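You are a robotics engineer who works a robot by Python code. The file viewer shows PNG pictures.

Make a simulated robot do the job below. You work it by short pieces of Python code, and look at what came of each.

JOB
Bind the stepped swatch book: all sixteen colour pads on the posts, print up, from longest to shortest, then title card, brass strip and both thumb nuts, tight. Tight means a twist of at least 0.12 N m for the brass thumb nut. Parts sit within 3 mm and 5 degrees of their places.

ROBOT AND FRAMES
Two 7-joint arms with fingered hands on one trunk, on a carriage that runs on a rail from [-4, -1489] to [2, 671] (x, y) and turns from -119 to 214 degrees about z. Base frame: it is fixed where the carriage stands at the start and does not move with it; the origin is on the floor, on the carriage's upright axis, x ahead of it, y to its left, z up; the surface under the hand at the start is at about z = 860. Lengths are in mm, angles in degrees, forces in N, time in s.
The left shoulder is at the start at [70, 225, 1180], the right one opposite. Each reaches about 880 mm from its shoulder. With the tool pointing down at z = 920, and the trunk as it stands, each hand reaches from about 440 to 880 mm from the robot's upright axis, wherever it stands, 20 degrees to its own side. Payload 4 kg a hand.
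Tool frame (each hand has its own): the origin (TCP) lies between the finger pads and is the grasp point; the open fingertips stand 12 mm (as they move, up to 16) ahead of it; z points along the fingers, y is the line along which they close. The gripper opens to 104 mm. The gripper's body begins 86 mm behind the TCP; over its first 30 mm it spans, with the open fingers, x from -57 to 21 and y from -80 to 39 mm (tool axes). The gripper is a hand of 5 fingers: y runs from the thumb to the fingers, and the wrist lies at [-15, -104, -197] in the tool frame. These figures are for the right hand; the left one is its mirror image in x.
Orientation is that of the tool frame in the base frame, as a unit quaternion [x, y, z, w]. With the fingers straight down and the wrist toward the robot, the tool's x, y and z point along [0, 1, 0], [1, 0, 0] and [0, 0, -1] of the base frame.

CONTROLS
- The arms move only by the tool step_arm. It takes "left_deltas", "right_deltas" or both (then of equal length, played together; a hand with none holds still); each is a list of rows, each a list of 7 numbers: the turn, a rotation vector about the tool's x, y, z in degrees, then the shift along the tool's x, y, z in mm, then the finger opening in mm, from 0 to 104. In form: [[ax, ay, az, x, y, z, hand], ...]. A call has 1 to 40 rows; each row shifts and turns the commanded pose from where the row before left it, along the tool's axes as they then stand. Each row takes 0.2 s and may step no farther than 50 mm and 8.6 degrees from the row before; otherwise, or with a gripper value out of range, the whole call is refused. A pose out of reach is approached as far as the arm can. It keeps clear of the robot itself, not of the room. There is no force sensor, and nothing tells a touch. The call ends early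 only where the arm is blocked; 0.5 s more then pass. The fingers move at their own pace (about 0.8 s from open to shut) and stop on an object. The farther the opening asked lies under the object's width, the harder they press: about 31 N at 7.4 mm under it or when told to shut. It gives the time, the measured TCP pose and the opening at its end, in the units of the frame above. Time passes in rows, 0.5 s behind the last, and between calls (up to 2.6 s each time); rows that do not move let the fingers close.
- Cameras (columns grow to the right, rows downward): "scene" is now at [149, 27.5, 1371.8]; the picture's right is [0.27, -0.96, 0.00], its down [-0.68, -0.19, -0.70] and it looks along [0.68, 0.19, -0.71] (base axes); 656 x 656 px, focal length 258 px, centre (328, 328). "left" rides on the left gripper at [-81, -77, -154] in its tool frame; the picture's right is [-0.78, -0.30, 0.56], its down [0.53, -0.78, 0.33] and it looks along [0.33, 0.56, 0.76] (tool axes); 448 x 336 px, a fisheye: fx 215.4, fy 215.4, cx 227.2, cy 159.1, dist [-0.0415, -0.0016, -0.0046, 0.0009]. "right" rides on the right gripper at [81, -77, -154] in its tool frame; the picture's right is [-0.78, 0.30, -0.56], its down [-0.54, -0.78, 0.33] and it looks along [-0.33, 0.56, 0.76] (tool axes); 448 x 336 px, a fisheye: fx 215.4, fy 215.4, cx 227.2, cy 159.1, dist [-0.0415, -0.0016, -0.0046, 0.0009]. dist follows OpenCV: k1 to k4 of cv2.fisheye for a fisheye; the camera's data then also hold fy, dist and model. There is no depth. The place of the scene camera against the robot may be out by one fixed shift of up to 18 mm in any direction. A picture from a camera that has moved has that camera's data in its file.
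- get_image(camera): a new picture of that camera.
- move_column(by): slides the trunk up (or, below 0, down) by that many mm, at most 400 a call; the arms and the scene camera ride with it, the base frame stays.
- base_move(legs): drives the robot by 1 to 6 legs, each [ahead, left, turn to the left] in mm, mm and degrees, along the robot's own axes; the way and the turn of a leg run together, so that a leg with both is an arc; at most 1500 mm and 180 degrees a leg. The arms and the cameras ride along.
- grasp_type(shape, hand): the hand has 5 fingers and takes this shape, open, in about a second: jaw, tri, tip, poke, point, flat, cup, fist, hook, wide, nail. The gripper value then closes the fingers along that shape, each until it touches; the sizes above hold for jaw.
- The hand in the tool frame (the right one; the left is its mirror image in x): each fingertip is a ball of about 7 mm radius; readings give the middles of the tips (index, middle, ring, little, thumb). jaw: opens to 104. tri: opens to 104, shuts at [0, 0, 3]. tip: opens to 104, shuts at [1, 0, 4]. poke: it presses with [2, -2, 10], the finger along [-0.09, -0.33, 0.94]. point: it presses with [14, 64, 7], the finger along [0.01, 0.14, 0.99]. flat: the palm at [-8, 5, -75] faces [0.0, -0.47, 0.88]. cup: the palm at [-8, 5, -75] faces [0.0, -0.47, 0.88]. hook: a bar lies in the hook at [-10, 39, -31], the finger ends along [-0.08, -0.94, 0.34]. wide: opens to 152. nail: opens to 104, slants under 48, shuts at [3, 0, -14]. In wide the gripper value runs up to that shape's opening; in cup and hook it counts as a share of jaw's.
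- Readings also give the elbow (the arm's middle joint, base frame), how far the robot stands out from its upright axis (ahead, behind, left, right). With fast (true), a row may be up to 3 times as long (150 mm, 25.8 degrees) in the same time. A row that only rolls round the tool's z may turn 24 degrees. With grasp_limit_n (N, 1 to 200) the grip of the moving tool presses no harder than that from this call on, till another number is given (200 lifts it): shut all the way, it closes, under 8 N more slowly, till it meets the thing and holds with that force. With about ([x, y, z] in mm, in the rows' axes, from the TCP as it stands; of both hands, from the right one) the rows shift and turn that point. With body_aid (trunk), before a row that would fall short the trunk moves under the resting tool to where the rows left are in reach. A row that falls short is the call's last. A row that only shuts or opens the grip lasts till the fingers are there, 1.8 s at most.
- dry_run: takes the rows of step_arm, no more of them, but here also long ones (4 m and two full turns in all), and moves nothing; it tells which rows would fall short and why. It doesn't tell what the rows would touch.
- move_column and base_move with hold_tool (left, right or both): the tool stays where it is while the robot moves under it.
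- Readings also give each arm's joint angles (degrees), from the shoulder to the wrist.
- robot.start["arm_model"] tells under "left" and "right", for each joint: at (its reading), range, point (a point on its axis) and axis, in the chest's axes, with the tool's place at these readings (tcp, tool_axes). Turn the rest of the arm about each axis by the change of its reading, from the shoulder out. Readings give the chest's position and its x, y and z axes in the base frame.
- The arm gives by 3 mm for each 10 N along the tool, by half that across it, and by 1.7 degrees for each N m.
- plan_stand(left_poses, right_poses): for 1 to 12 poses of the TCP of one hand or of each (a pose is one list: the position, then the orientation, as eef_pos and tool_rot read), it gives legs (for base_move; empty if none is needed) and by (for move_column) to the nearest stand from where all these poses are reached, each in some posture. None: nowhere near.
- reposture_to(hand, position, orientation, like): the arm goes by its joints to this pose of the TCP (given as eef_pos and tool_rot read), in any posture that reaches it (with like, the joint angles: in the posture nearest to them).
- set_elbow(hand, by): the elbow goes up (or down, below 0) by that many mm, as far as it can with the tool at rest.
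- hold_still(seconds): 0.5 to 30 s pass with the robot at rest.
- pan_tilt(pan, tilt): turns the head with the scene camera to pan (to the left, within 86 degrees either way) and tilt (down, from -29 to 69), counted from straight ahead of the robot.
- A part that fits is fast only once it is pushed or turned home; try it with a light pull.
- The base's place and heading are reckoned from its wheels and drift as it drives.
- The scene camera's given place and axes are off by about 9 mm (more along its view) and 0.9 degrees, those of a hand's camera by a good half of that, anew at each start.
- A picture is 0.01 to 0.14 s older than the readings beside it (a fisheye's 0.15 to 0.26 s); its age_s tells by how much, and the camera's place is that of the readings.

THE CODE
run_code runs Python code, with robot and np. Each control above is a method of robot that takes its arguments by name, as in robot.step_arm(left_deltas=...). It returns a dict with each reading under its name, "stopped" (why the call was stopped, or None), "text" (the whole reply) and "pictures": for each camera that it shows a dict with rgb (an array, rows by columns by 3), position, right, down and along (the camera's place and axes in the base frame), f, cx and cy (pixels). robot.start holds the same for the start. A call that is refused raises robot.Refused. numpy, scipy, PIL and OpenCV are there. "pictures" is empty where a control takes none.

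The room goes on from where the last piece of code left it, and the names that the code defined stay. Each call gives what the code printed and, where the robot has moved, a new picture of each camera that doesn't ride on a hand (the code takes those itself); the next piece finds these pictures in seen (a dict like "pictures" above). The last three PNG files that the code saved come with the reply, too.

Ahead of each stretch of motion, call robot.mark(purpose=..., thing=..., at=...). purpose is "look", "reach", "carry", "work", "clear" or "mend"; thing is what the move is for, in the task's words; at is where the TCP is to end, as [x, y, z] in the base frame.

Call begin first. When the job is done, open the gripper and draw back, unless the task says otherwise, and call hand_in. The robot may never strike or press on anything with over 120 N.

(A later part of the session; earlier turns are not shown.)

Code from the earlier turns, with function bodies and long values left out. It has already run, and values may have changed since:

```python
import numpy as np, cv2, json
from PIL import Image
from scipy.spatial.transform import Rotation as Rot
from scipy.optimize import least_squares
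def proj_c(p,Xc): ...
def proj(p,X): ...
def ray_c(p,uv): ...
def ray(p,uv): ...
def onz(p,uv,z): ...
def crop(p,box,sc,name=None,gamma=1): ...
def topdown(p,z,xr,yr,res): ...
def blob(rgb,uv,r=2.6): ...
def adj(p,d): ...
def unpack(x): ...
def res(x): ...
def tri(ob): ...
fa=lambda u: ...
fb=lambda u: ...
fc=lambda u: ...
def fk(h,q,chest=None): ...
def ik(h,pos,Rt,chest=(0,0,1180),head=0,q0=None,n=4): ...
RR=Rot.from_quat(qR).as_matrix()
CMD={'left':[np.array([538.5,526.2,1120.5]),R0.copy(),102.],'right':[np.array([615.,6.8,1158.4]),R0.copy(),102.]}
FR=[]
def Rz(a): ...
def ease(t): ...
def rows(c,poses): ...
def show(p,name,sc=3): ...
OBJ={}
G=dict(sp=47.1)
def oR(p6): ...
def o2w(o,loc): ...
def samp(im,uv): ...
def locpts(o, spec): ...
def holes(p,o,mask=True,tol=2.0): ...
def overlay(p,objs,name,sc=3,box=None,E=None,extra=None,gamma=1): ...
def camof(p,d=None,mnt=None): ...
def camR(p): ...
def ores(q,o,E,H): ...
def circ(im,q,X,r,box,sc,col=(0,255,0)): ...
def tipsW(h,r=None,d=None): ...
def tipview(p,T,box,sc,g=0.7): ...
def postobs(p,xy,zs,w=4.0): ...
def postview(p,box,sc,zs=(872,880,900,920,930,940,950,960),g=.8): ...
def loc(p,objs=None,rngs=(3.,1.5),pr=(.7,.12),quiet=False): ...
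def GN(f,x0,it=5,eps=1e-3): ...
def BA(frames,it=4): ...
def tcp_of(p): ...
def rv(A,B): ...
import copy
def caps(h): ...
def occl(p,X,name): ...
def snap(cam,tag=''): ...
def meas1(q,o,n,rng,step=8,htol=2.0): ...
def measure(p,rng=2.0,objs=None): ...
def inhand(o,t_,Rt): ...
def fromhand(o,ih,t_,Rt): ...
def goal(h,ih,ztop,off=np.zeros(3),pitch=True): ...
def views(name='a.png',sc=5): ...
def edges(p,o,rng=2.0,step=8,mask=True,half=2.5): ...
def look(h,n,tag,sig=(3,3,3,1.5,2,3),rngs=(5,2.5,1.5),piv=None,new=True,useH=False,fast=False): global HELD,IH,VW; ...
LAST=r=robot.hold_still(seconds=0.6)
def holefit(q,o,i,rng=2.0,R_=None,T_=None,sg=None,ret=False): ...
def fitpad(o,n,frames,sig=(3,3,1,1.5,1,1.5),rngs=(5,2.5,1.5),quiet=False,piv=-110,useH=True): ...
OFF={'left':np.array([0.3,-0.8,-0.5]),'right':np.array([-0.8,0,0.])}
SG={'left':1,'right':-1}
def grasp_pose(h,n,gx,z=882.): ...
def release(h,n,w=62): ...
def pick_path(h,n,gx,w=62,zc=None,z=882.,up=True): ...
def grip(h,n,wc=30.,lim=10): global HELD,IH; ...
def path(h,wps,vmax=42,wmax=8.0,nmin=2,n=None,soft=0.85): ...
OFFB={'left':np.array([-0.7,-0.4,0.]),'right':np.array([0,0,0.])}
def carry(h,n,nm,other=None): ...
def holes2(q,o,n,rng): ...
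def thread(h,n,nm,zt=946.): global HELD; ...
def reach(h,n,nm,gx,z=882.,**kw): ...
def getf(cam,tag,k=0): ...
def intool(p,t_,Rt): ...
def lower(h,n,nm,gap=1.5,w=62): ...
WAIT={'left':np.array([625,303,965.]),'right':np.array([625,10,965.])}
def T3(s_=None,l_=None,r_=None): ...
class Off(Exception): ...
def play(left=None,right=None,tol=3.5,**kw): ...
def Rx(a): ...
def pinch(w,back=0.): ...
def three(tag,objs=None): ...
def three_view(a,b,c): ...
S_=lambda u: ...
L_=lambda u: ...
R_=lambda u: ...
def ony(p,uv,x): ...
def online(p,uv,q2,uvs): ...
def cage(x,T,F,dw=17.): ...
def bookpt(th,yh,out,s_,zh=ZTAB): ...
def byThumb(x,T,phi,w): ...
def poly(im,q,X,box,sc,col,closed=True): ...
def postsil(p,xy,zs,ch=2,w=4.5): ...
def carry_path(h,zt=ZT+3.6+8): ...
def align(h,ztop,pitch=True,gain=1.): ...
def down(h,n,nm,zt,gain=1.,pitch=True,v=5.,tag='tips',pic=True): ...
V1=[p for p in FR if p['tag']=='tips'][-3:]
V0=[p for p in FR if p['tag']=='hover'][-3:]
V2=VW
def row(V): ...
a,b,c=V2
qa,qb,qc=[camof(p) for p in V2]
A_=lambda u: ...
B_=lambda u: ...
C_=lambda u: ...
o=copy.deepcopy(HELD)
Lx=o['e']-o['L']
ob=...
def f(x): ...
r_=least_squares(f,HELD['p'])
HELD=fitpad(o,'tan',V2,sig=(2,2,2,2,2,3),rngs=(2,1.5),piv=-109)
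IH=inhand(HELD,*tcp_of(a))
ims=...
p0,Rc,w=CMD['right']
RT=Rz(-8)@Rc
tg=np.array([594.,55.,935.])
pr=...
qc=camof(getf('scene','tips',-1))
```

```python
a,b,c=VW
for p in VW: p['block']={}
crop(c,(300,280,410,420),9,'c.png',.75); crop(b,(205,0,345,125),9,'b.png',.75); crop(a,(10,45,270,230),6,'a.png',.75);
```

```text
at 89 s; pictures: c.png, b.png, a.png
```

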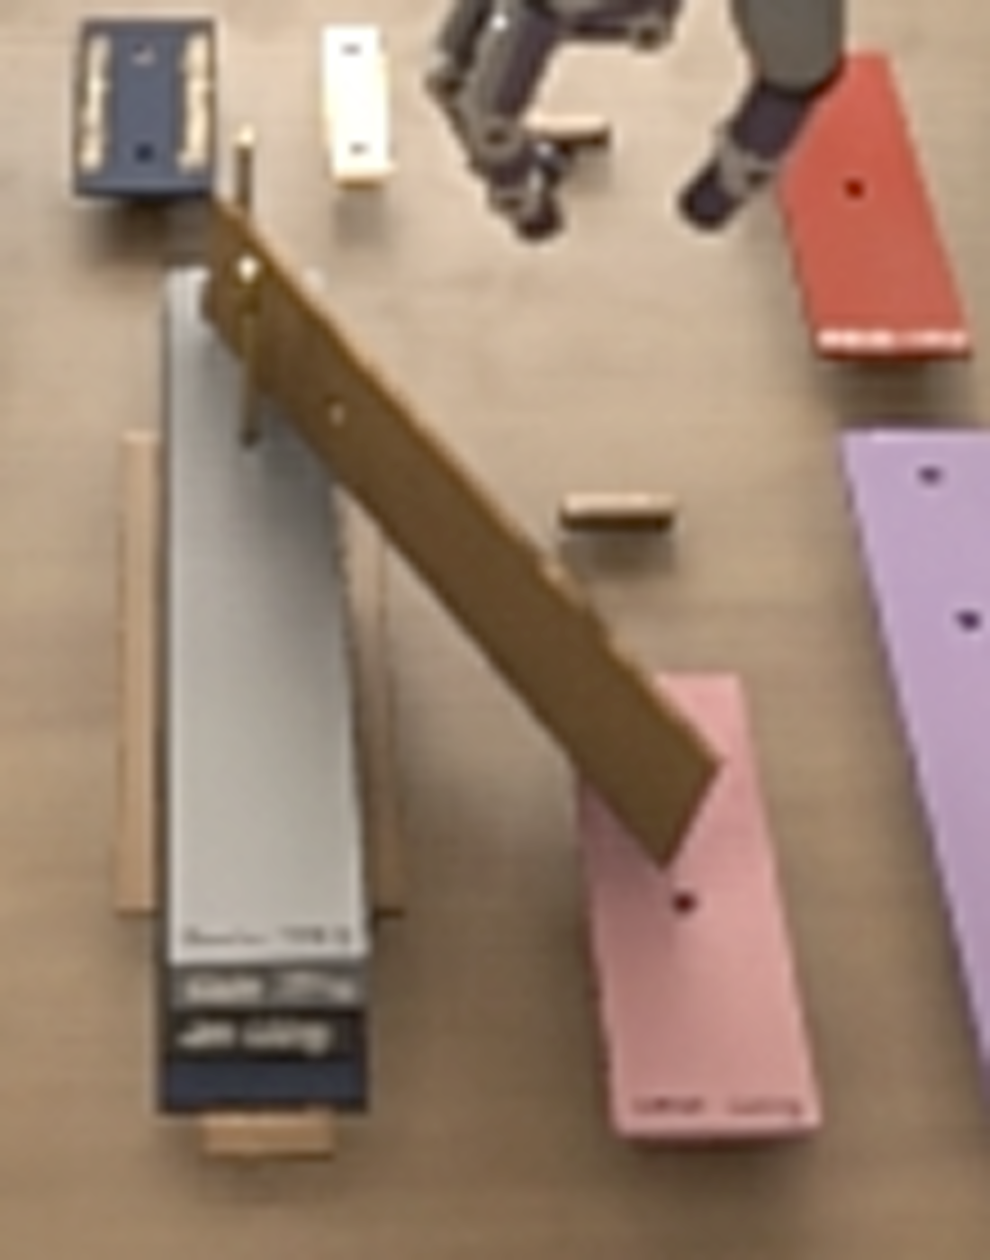

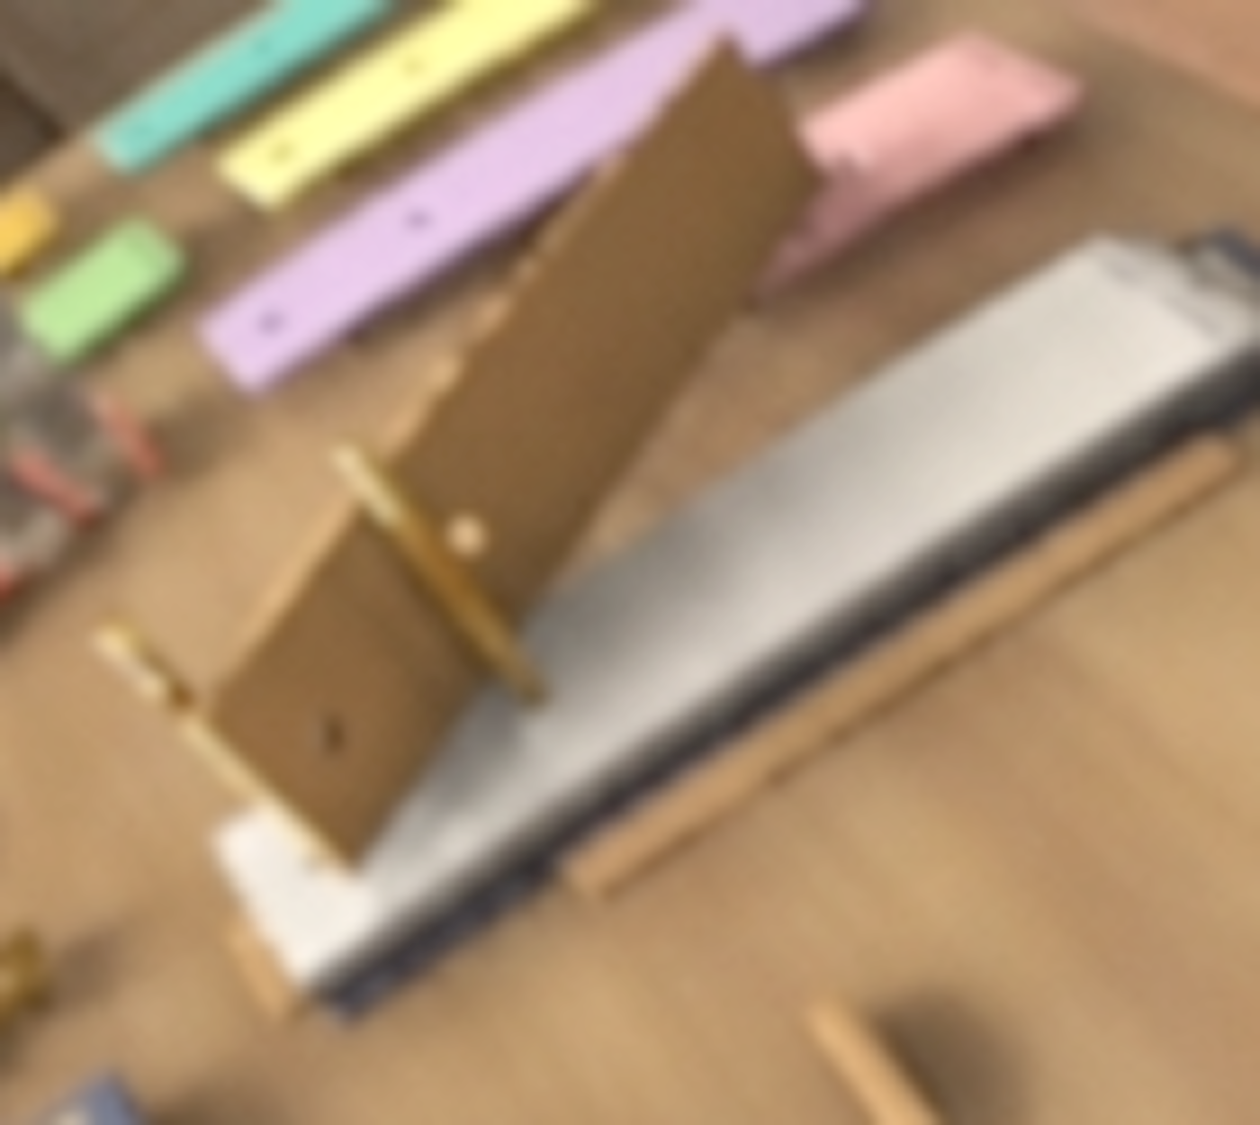

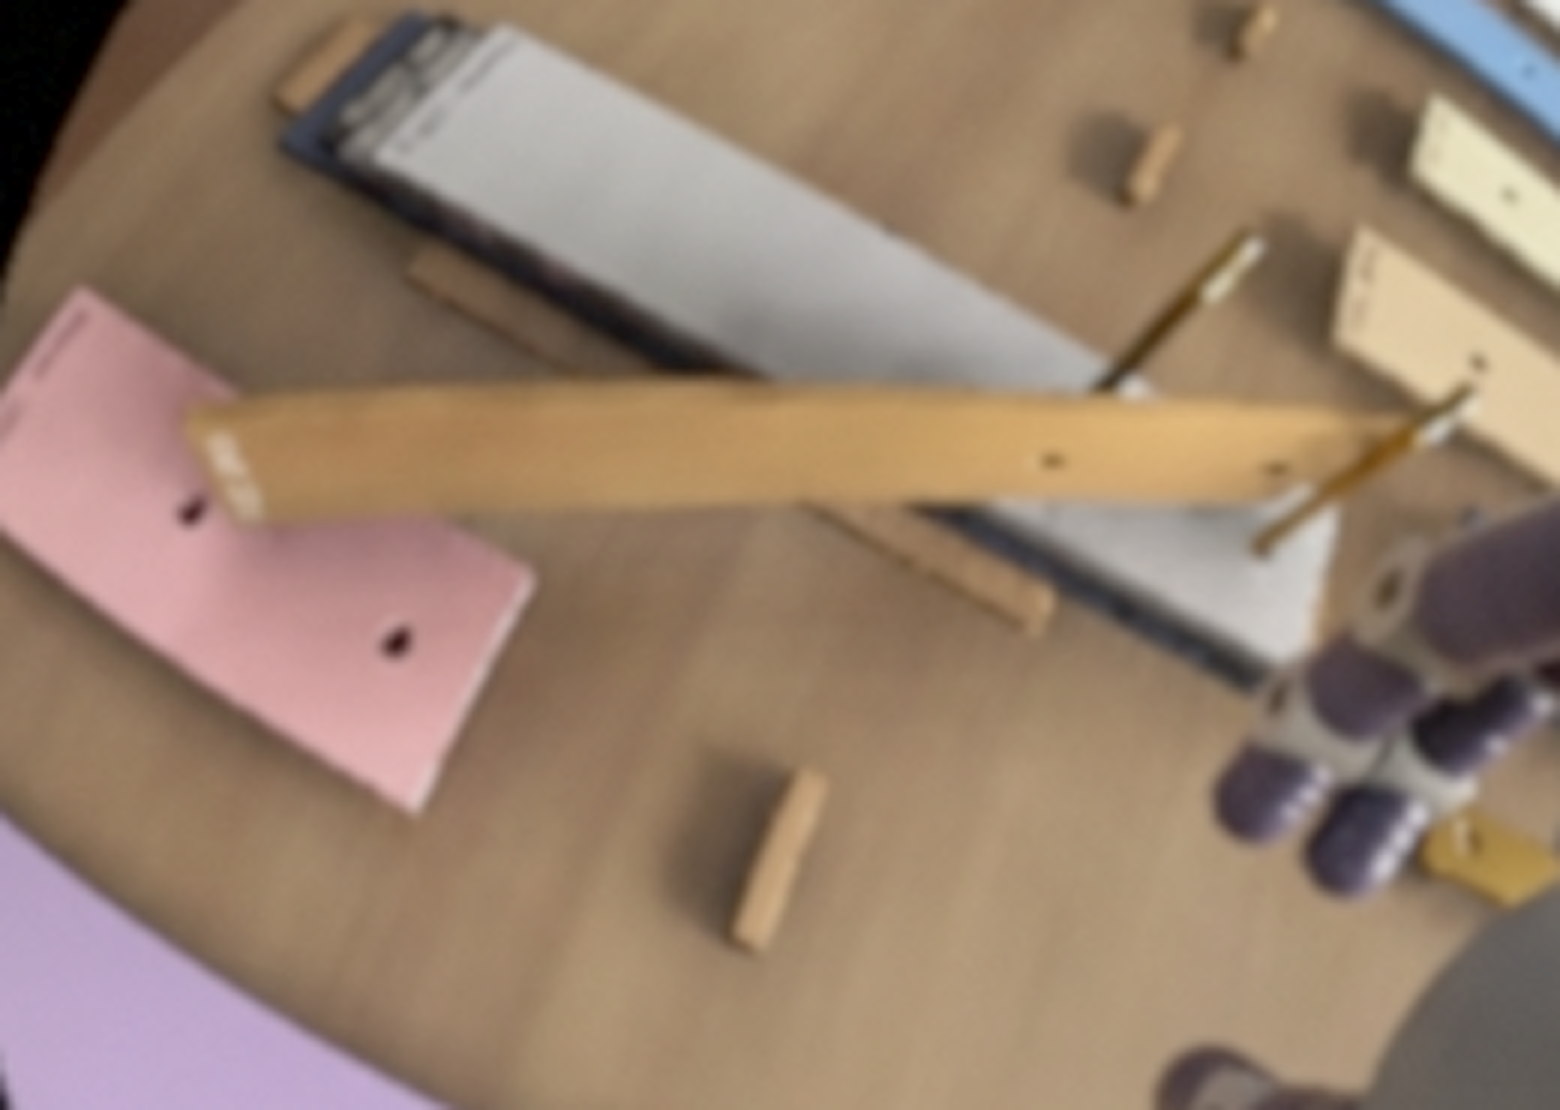

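```python
LM=[n for n in OBJ if n!='pink']
for p in VW: loc(p,objs=LM,pr=(1.,.2))
qa,qb,qc=[camof(p) for p in VW]
S_=lambda u:np.array(u)/9+[299.5,279.5]; L_=lambda u:np.array(u)/9+[204.5,-.5]; R_=lambda u:np.array(u)/6+[9.5,44.5]
K={'tail top':((718,765),(725,35),(185,408)),'tail bottom':((665,868),(822,178),(240,525)),'head top':((214,195),(195,710),(1420,415)),'head bottom':((200,310),(352,868),None),'near hole':((337,410),(465,533),(1052,460))}
PT={}
for nm,k in K.items(): PT[nm],e=T3(*k); print(nm,PT[nm],e)
ex=PT['head top']+PT['head bottom']-PT['tail top']-PT['tail bottom']; ex/=np.linalg.norm(ex)
ey=PT['head top']+PT['tail top']-PT['head bottom']-PT['tail bottom']; ey-=ex*(ey@ex); ey/=np.linalg.norm(ey)
Rm=np.c_[ex,ey,np.cross(ex,ey)]; print(Rm,Rot.from_matrix(Rm).as_euler('ZYX',degrees=True))
HELD['p']=np.r_[PT['near hole']+ex*48.3+Rm[:,2]*1.5,Rot.from_matrix(Rm).as_euler('ZYX',degrees=True)]
overlay(qa,[HELD,OBJ['pink']],'a.png',6,(10,45,270,230),gamma=.75); overlay(qb,[HELD,OBJ['pink']],'b.png',9,(205,0,345,125),gamma=.75);
```

```text
right over rests d [-1.6   0.48 -1.25 -0.01  0.07 -0.04] sd [0.19 0.15 0.33 0.06 0.12 0.04] n 167 rms 0.34
left over rests d [ 0.3   0.22  1.4   0.1  -0.03 -0.08] sd [0.29 0.13 0.27 0.07 0.14 0.03] n 196 rms 0.4
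scene over rests d [-0.39 -0.31  0.01  0.04  0.   -0.03] sd [0.47 0.55 0.38 0.04 0.05 0.03] n 513 rms 0.21
tail top [420.25  55.24 923.47] [array([-0.4, -0.1]), array([ 0.3, -0.5]), array([0.2, 1.6])]
tail bottom [419.07  60.43 880.04] [array([ 0.1, -0.3]), array([0.1, 0.3]), array([-0.5, -0.3])]
head top [598.33 164.82 933.33] [array([ 0.2, -0.5]), array([-0.7,  0.5]), array([-1.9, -0.8])]
head bottom [595.46 169.83 889.23] [array([-0.,  0.]), array([-0., -0.])]
near hole [543.7  133.26 905.97] [array([ 0.2, -0.3]), array([-0.5,  0.7]), array([-1.5, -1.2])]
[[ 0.85  0.03  0.53]
 [ 0.53 -0.13 -0.84]
 [ 0.05  0.99 -0.12]] [31.71 -2.62 97.04]
at 89 s; pictures: a.png, b.png
```

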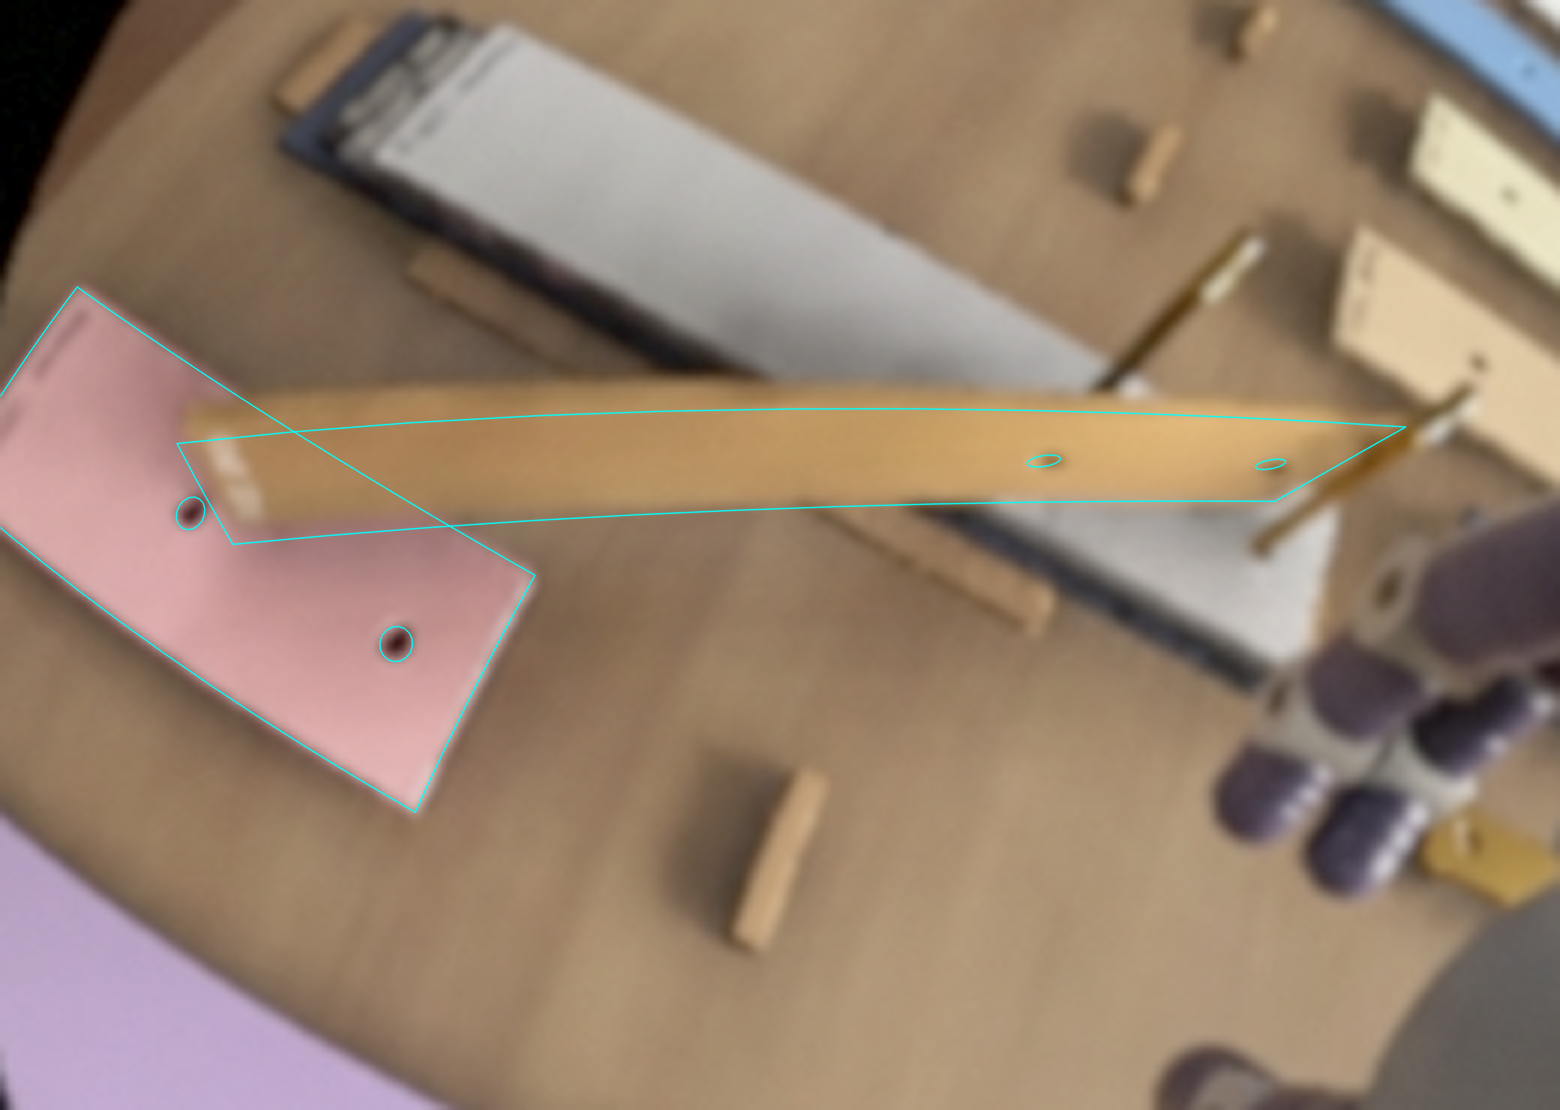

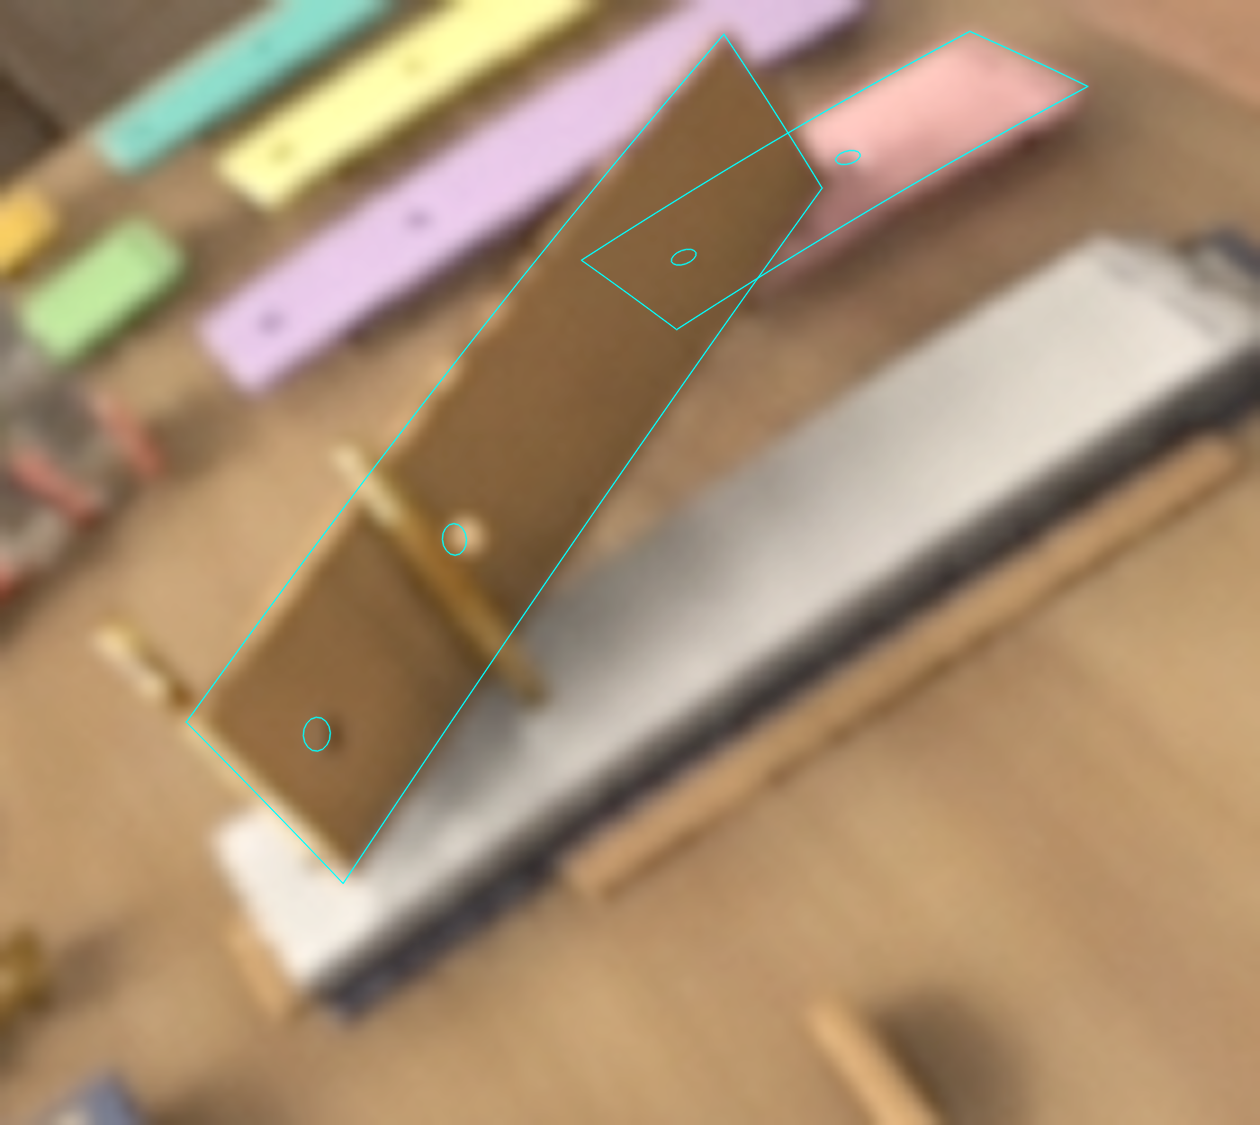

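```python
print(T3((565,503),None,(812,772)),T3((676,503),None,(750,940)))
OFF['right']=np.array([-1.2,0.8,-0.5])
RP=Rz(31.7)@RR; ptop=(PT['tail top']+PT['head top'])/2-ex*10; g=ptop+np.array([-0.53,0.85,0])*(1.4+1.2)+[0,0,-11+3.3]-OFF['right']; print(g)
p0,Rc,w=CMD['right']
pr=path('right',[(p0+[-10,3,18],Rz(3)@Rc,36),(g+[28,-16,42],Rz(26)@RR,48),(g+[2,-1,30],RP,48),(g,RP,48)],vmax=22)
print(robot.dry_run(right_deltas=rows(CMD['right'],pr))['text'])
robot.mark(purpose="mend",thing="fallen tan colour pad",at=g.tolist())
play(right=pr+[pr[-1]]*2)
a,b,c=three('at fallen',LM); print(tipsW('right',d=a['d']))
show(a,'a.png',2); crop(b,(205,0,345,125),7,'b.png',.75); crop(c,(300,280,410,420),7,'c.png',.75);
```

```text
(array([532.33,  71.93, 877.77]), [array([-0.1, -0.1]), array([-0.3,  0.2])]) (array([532.97,  41.25, 875.79]), [array([-0.1, -0.1]), array([-0.2,  0.2])])
[500.61 106.19 920.74]
every row is in reach
right fingertips at the last pose, as now bent (base frame): [[481.0, 121.0, 917.0], [497.0, 130.0, 917.0], [526.0, 114.0, 977.0], [536.0, 118.0, 983.0], [513.0, 88.0, 918.0]]
right cmd [500.61 106.19 920.74] err [ 0.49  0.71 -0.14] rot [ 0.28 -0.16 -0.12] w 47.6 t 91.9 n 14
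right at fallen d [-0.34  0.67 -1.31 -0.03 -0.09  0.05] sd [0.26 0.16 0.21 0.08 0.1  0.06] n 103 rms 0.4
left at fallen d [ 0.33 -0.19  1.35  0.21 -0.08 -0.04] sd [0.31 0.12 0.26 0.07 0.15 0.04] n 179 rms 0.38
scene at fallen d [-0.53 -0.19 -0.05  0.02 -0.   -0.02] sd [0.49 0.58 0.39 0.04 0.05 0.03] n 488 rms 0.24
[[477.48 128.83 915.68]
 [491.34 137.6  915.48]
 [525.32 114.73 975.13]
 [535.51 119.47 981.3 ]
 [517.18  79.99 916.74]]
at 92 s; pictures: scene, a.png, b.png, c.png
```

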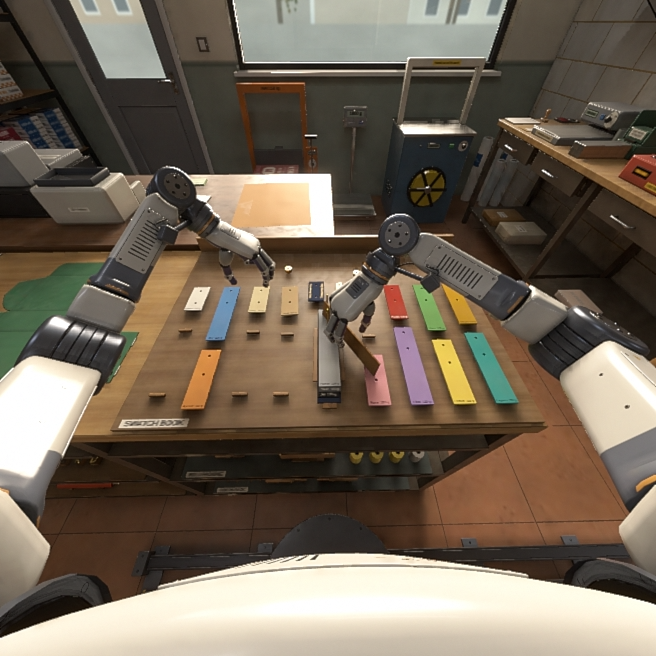

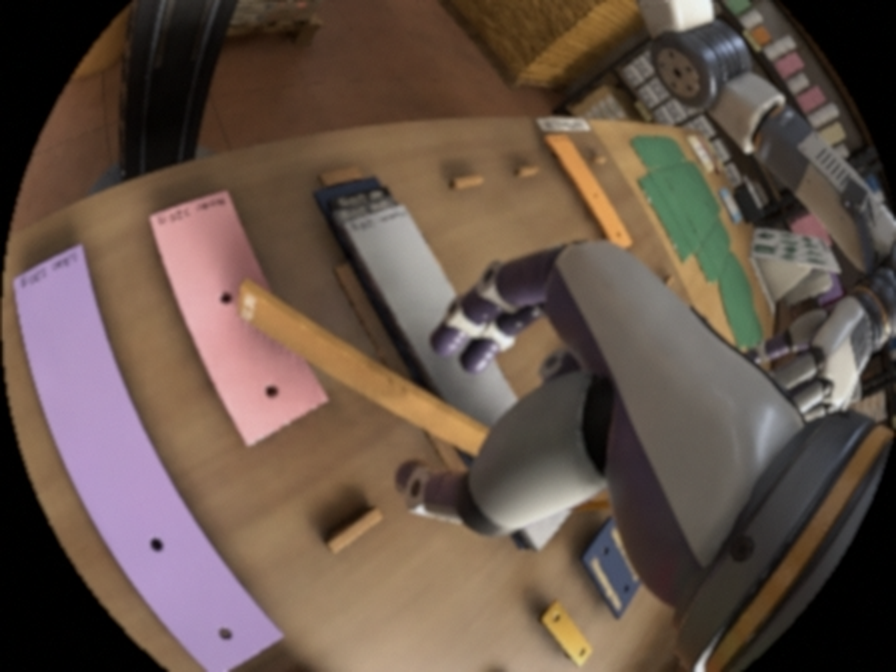

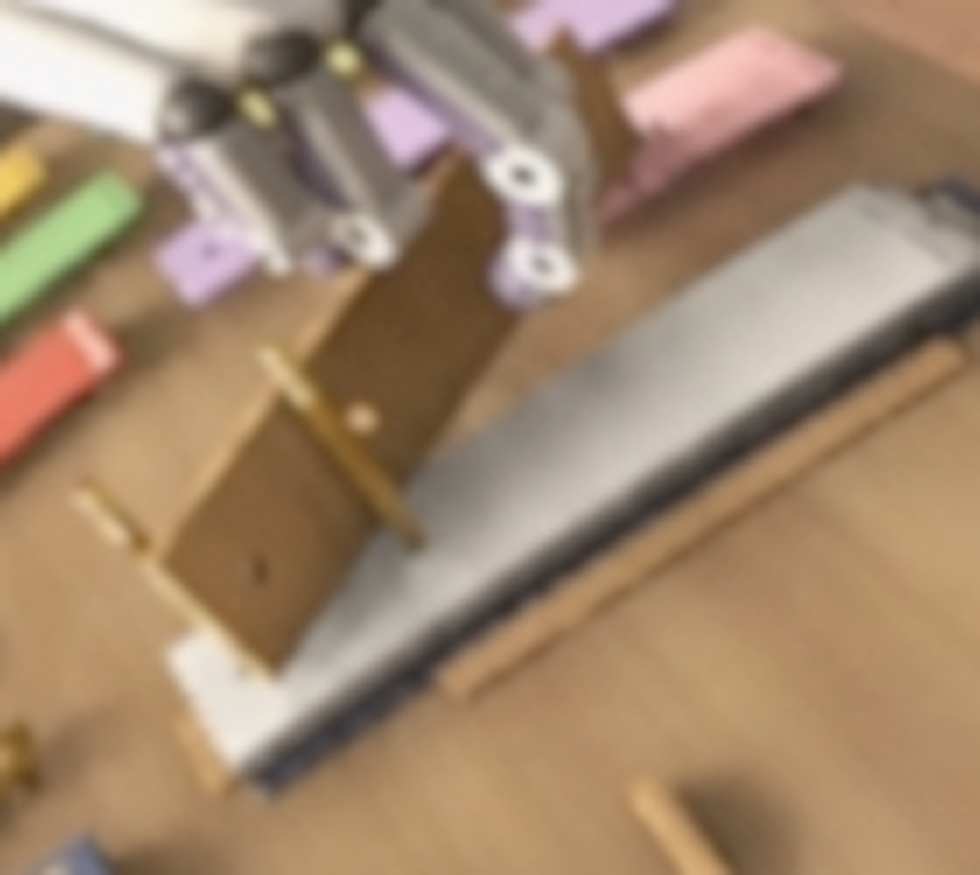

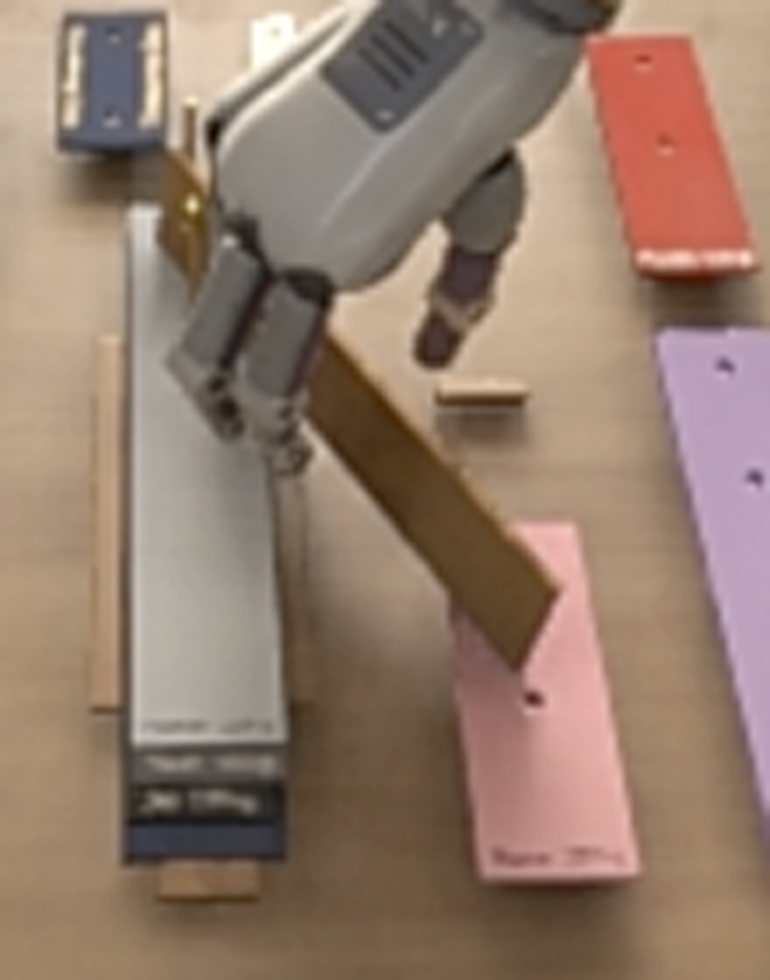

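```python
import inspect
print({k:(v if np.size(v)<10 else '...') for k,v in G.items() if not isinstance(v,dict)})
print(OFF,OFFB,SG,LM,WAIT)
```

```text
{'sp': np.float64(48.31338399635085), 'z': np.float64(880.0059161913586), 'W': np.float64(45.0741041322707), 'e': np.float64(16.074633173509355), 't': np.float64(2.1931948784828217), 'bias': np.float64(0.012421597361263874), 'base': array([ 0.48, -0.34, -0.03]), 'hz': 0.0, 'L0': np.float64(241.1247738895582), 'yaw': np.float64(-0.3507415496938419), 'own': 'right'}
{'left': array([ 0.3, -0.8, -0.5]), 'right': array([-1.2,  0.8, -0.5])} {'left': array([-0.7, -0.4,  0. ]), 'right': array([-1. ,  1. , -0.7])} {'left': 1, 'right': -1} ['purple', 'blue', 'teal', 'green', 'yellow', 'gold', 'orange', 'red', 'cream', 'white', 'title'] {'left': array([625., 303., 965.]), 'right': array([625.,  10., 965.])}
at 92 s; pictures: none, as the robot has not moved
```

```python
qa,qb,qc=three('ctx2')
show(qa,'a.png',2); show(qb,'b.png',2); crop(qc,(170,200,510,440),3,'c.png',.8)
print(LAST.keys())
```

```text
right ctx2 d [-0.03  0.62 -1.3  -0.01  0.01  0.02] sd [0.18 0.13 0.18 0.07 0.08 0.05] n 141 rms 0.4
left ctx2 d [ 0.34 -0.19  1.33  0.21 -0.08 -0.04] sd [0.31 0.13 0.26 0.07 0.15 0.04] n 178 rms 0.39
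scene ctx2 d [-0.52 -0.21 -0.04  0.02 -0.   -0.02] sd [0.48 0.56 0.39 0.04 0.05 0.03] n 505 rms 0.23
dict_keys(['stopped', 'text', 'clock', 'left_eef_pos', 'left_tool_rot', 'left_width', 'left_shape', 'left_fingertips', 'left_joint angles', 'left_elbow', 'right_eef_pos', 'right_tool_rot', 'right_width', 'right_shape', 'right_fingertips', 'right_joint angles', 'right_elbow', "right joints allow a turn about the tool's z of", 'trunk travel left (down, up)', 'robot x, y, heading', 'stands out', 'chest position', 'chest axes', 'head pan, tilt', 'pictures'])
at 92 s; pictures: a.png, b.png, c.png
```

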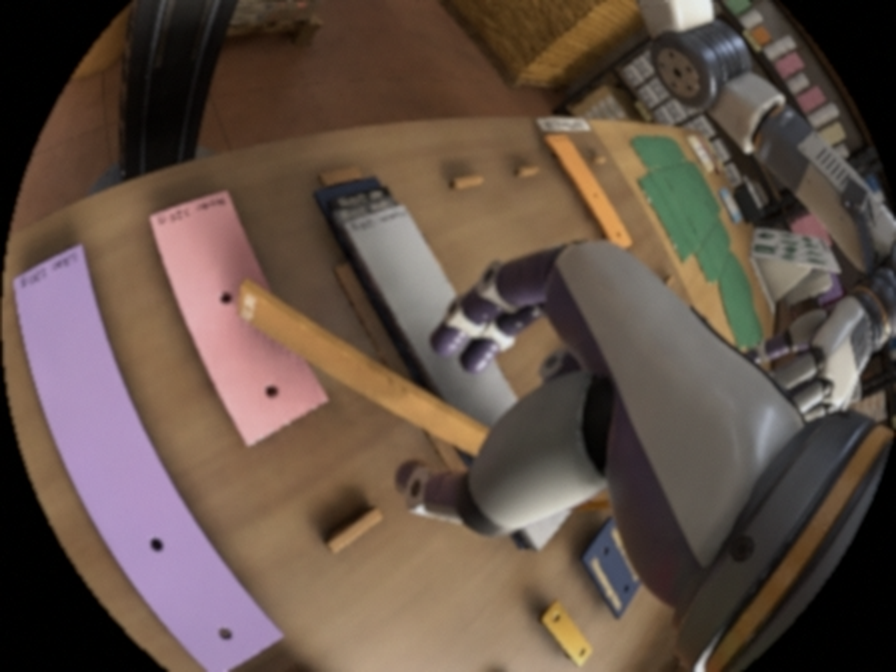

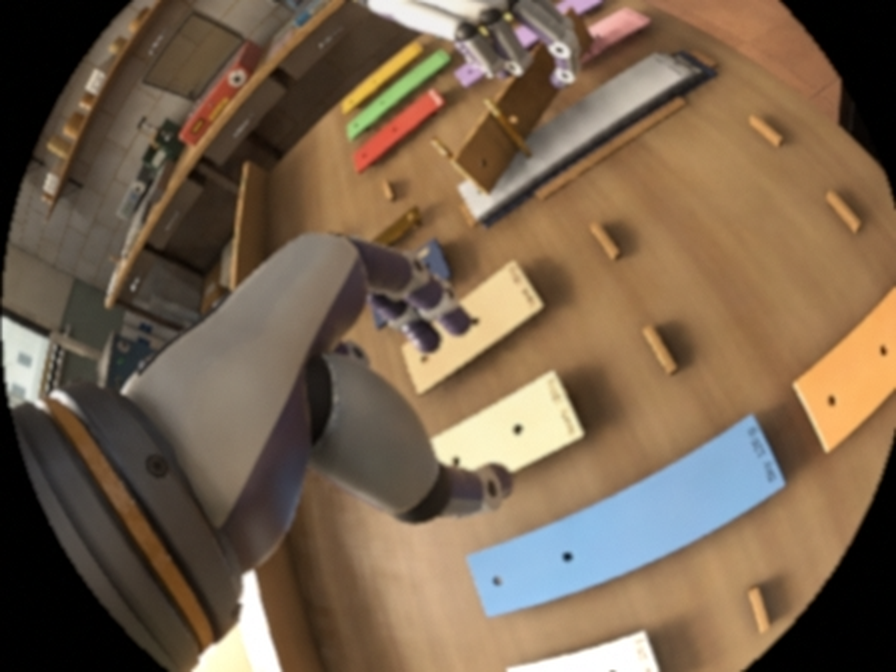

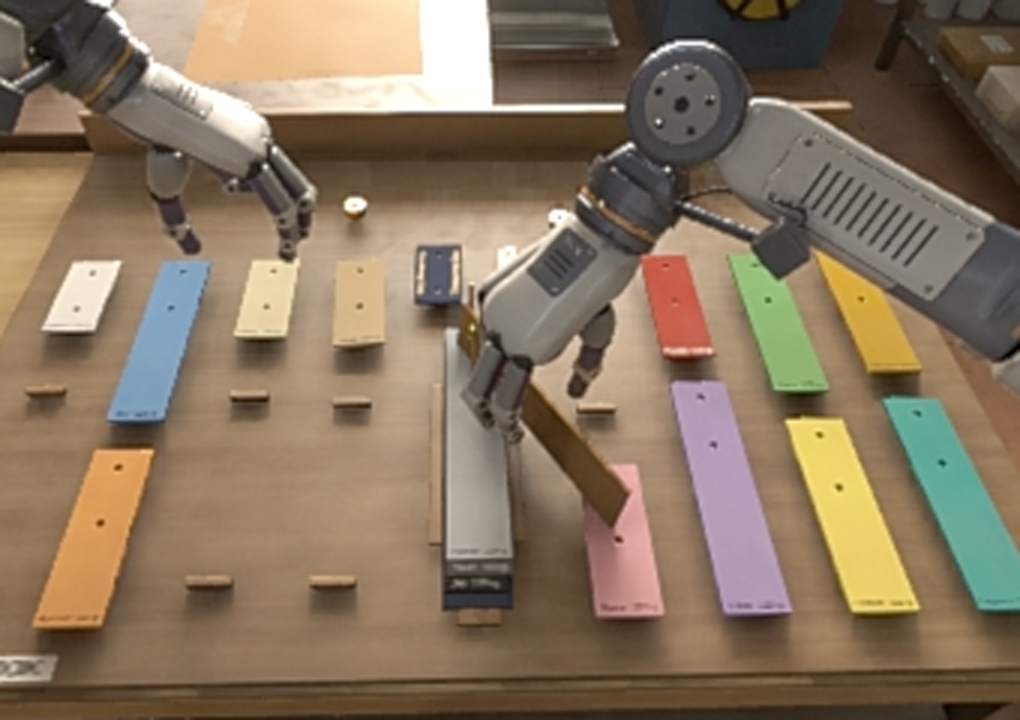

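```python
p0,Rc,_=CMD['right']
robot.mark(purpose="mend",thing="tan colour pad",at=p0.tolist())
r=play(right=[[p0,Rc,0.],[p0,Rc,0.]],grasp_limit_n=10)
print(r['right_width'],r['right_fingertips'])
qa,qb,qc=three('pinched')
show(qa,'a.png',2); show(qb,'b.png',2); crop(qc,(270,260,410,420),6,'c.png',.8)
```

```text
right cmd [500.61 106.19 920.74] err [ 0.69  0.81 -0.14] rot [ 0.28 -0.16 -0.12] w 0.0 t 94.6 n 2
0.0 [[9.0, 4.8, 3.9], [-7.8, 6.2, 4.0], [-25.1, -7.1, -61.5], [-35.9, -7.8, -67.3], [-1.0, -8.7, 3.7]]
right pinched d [-0.    0.64 -1.34 -0.   -0.02 -0.  ] sd [0.2  0.14 0.18 0.08 0.09 0.06] n 119 rms 0.4
left pinched d [ 0.38 -0.05  1.52  0.15  0.1  -0.06] sd [0.26 0.12 0.26 0.07 0.11 0.03] n 199 rms 0.41
scene pinched d [-0.49 -0.22 -0.07  0.02 -0.   -0.01] sd [0.49 0.57 0.39 0.04 0.05 0.03] n 503 rms 0.23
at 95 s; pictures: scene, a.png, b.png, c.png
```

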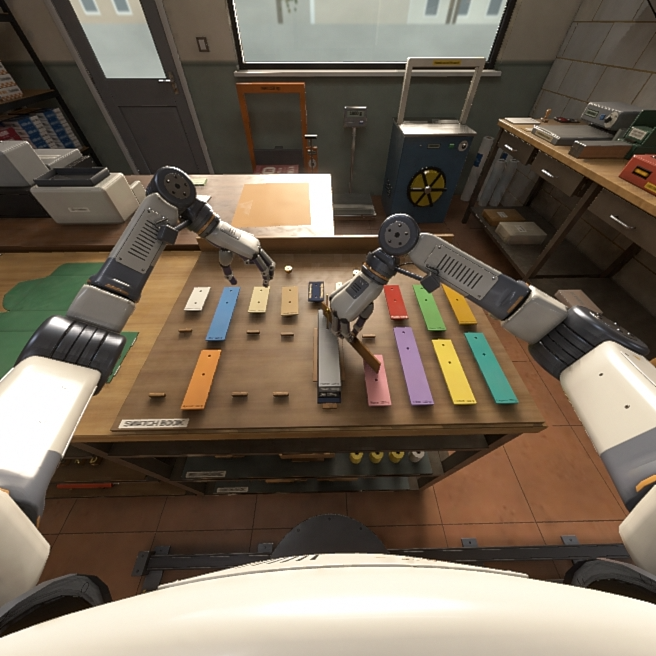

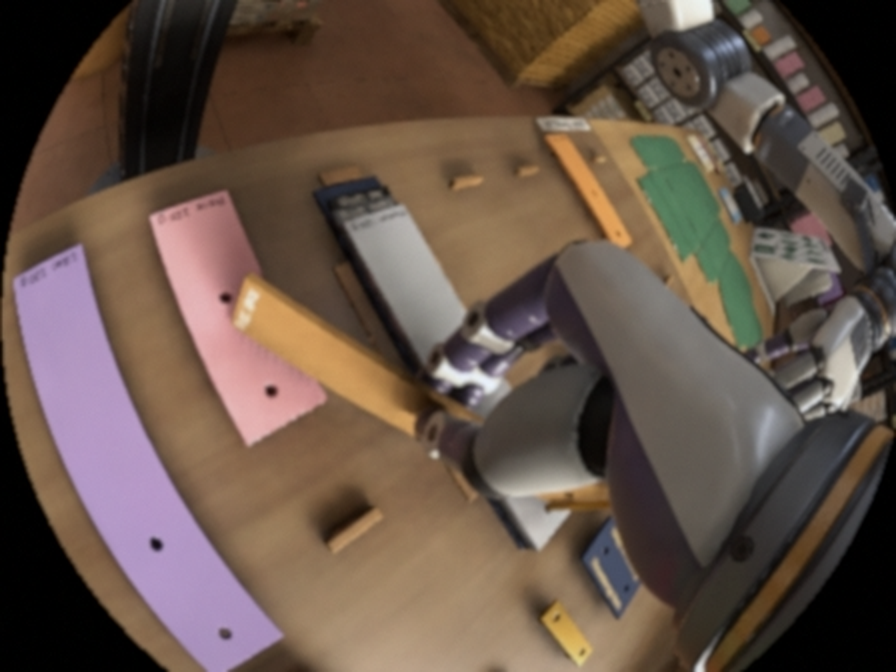

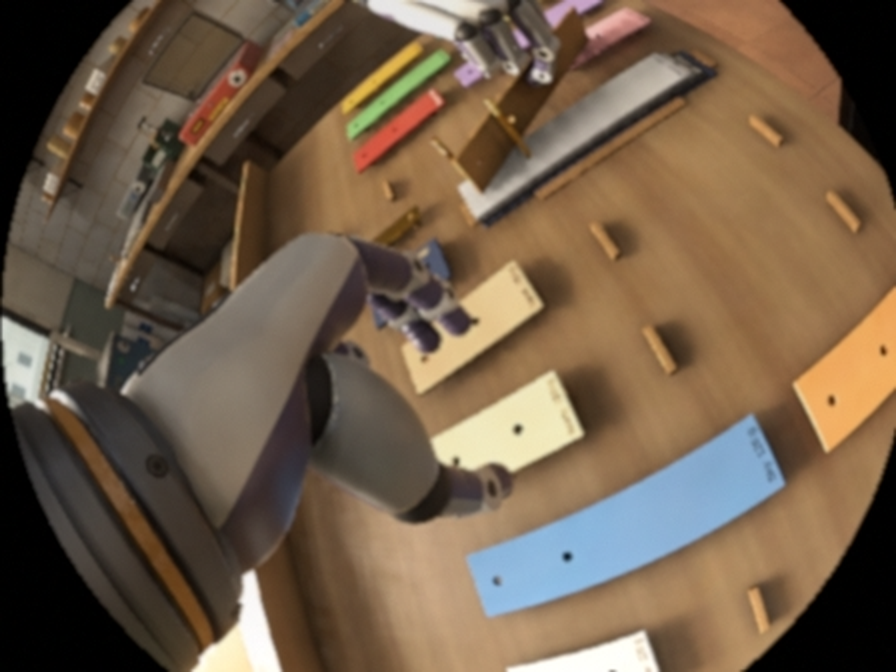

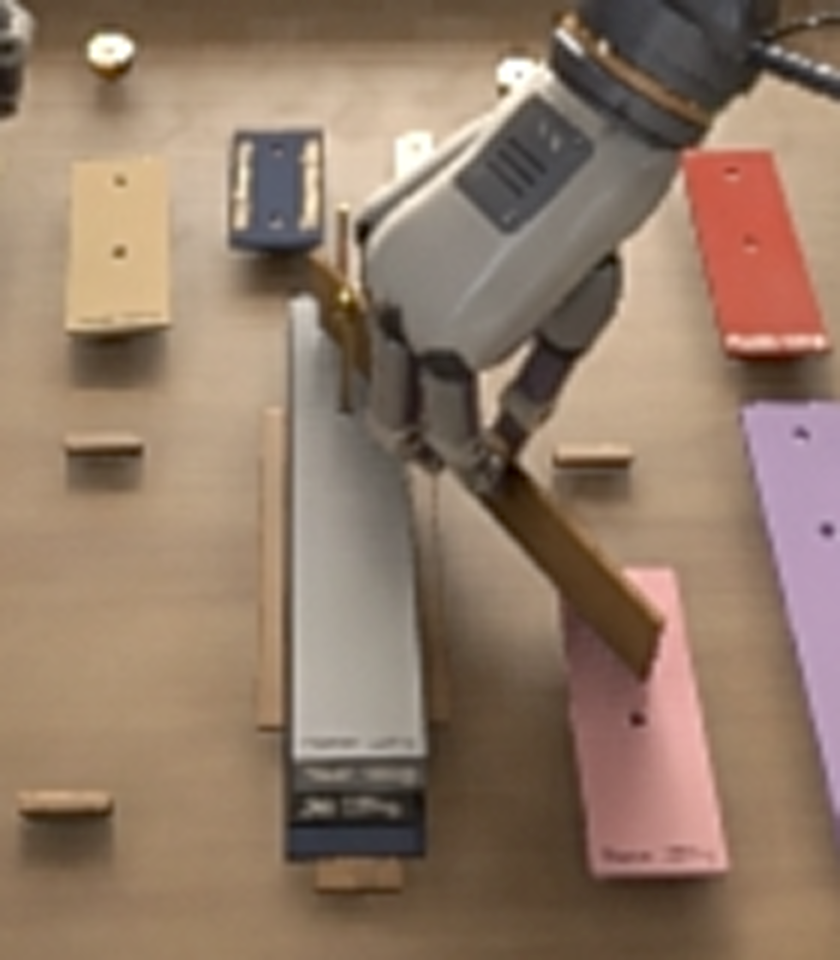

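```python
o=copy.deepcopy(HELD); o.pop('M',None)
o['p']=np.array([585.54,157.36,907.99,31.71,-2.62,90.])
ims=[overlay(camof(qa),[o],None,4,(100,120,330,290),gamma=.8),overlay(camof(qb),[o],None,5,(200,0,336,136),gamma=.7)]
Image.fromarray(np.hstack(ims)).save('a.png')
overlay(camof(qc),[o],'b.png',7,(300,280,400,400),gamma=.7)
print(o2w(o,locpts(o,np.array([[0,0,0],[1,0,0],[0,1,0],[1,1,0.]]))))
```

```text
[[598.32 165.26 931.24]
 [600.08 166.34 886.21]
 [418.9   54.4  921.59]
 [420.66  55.49 876.56]]
at 95 s; pictures: a.png, b.png
```

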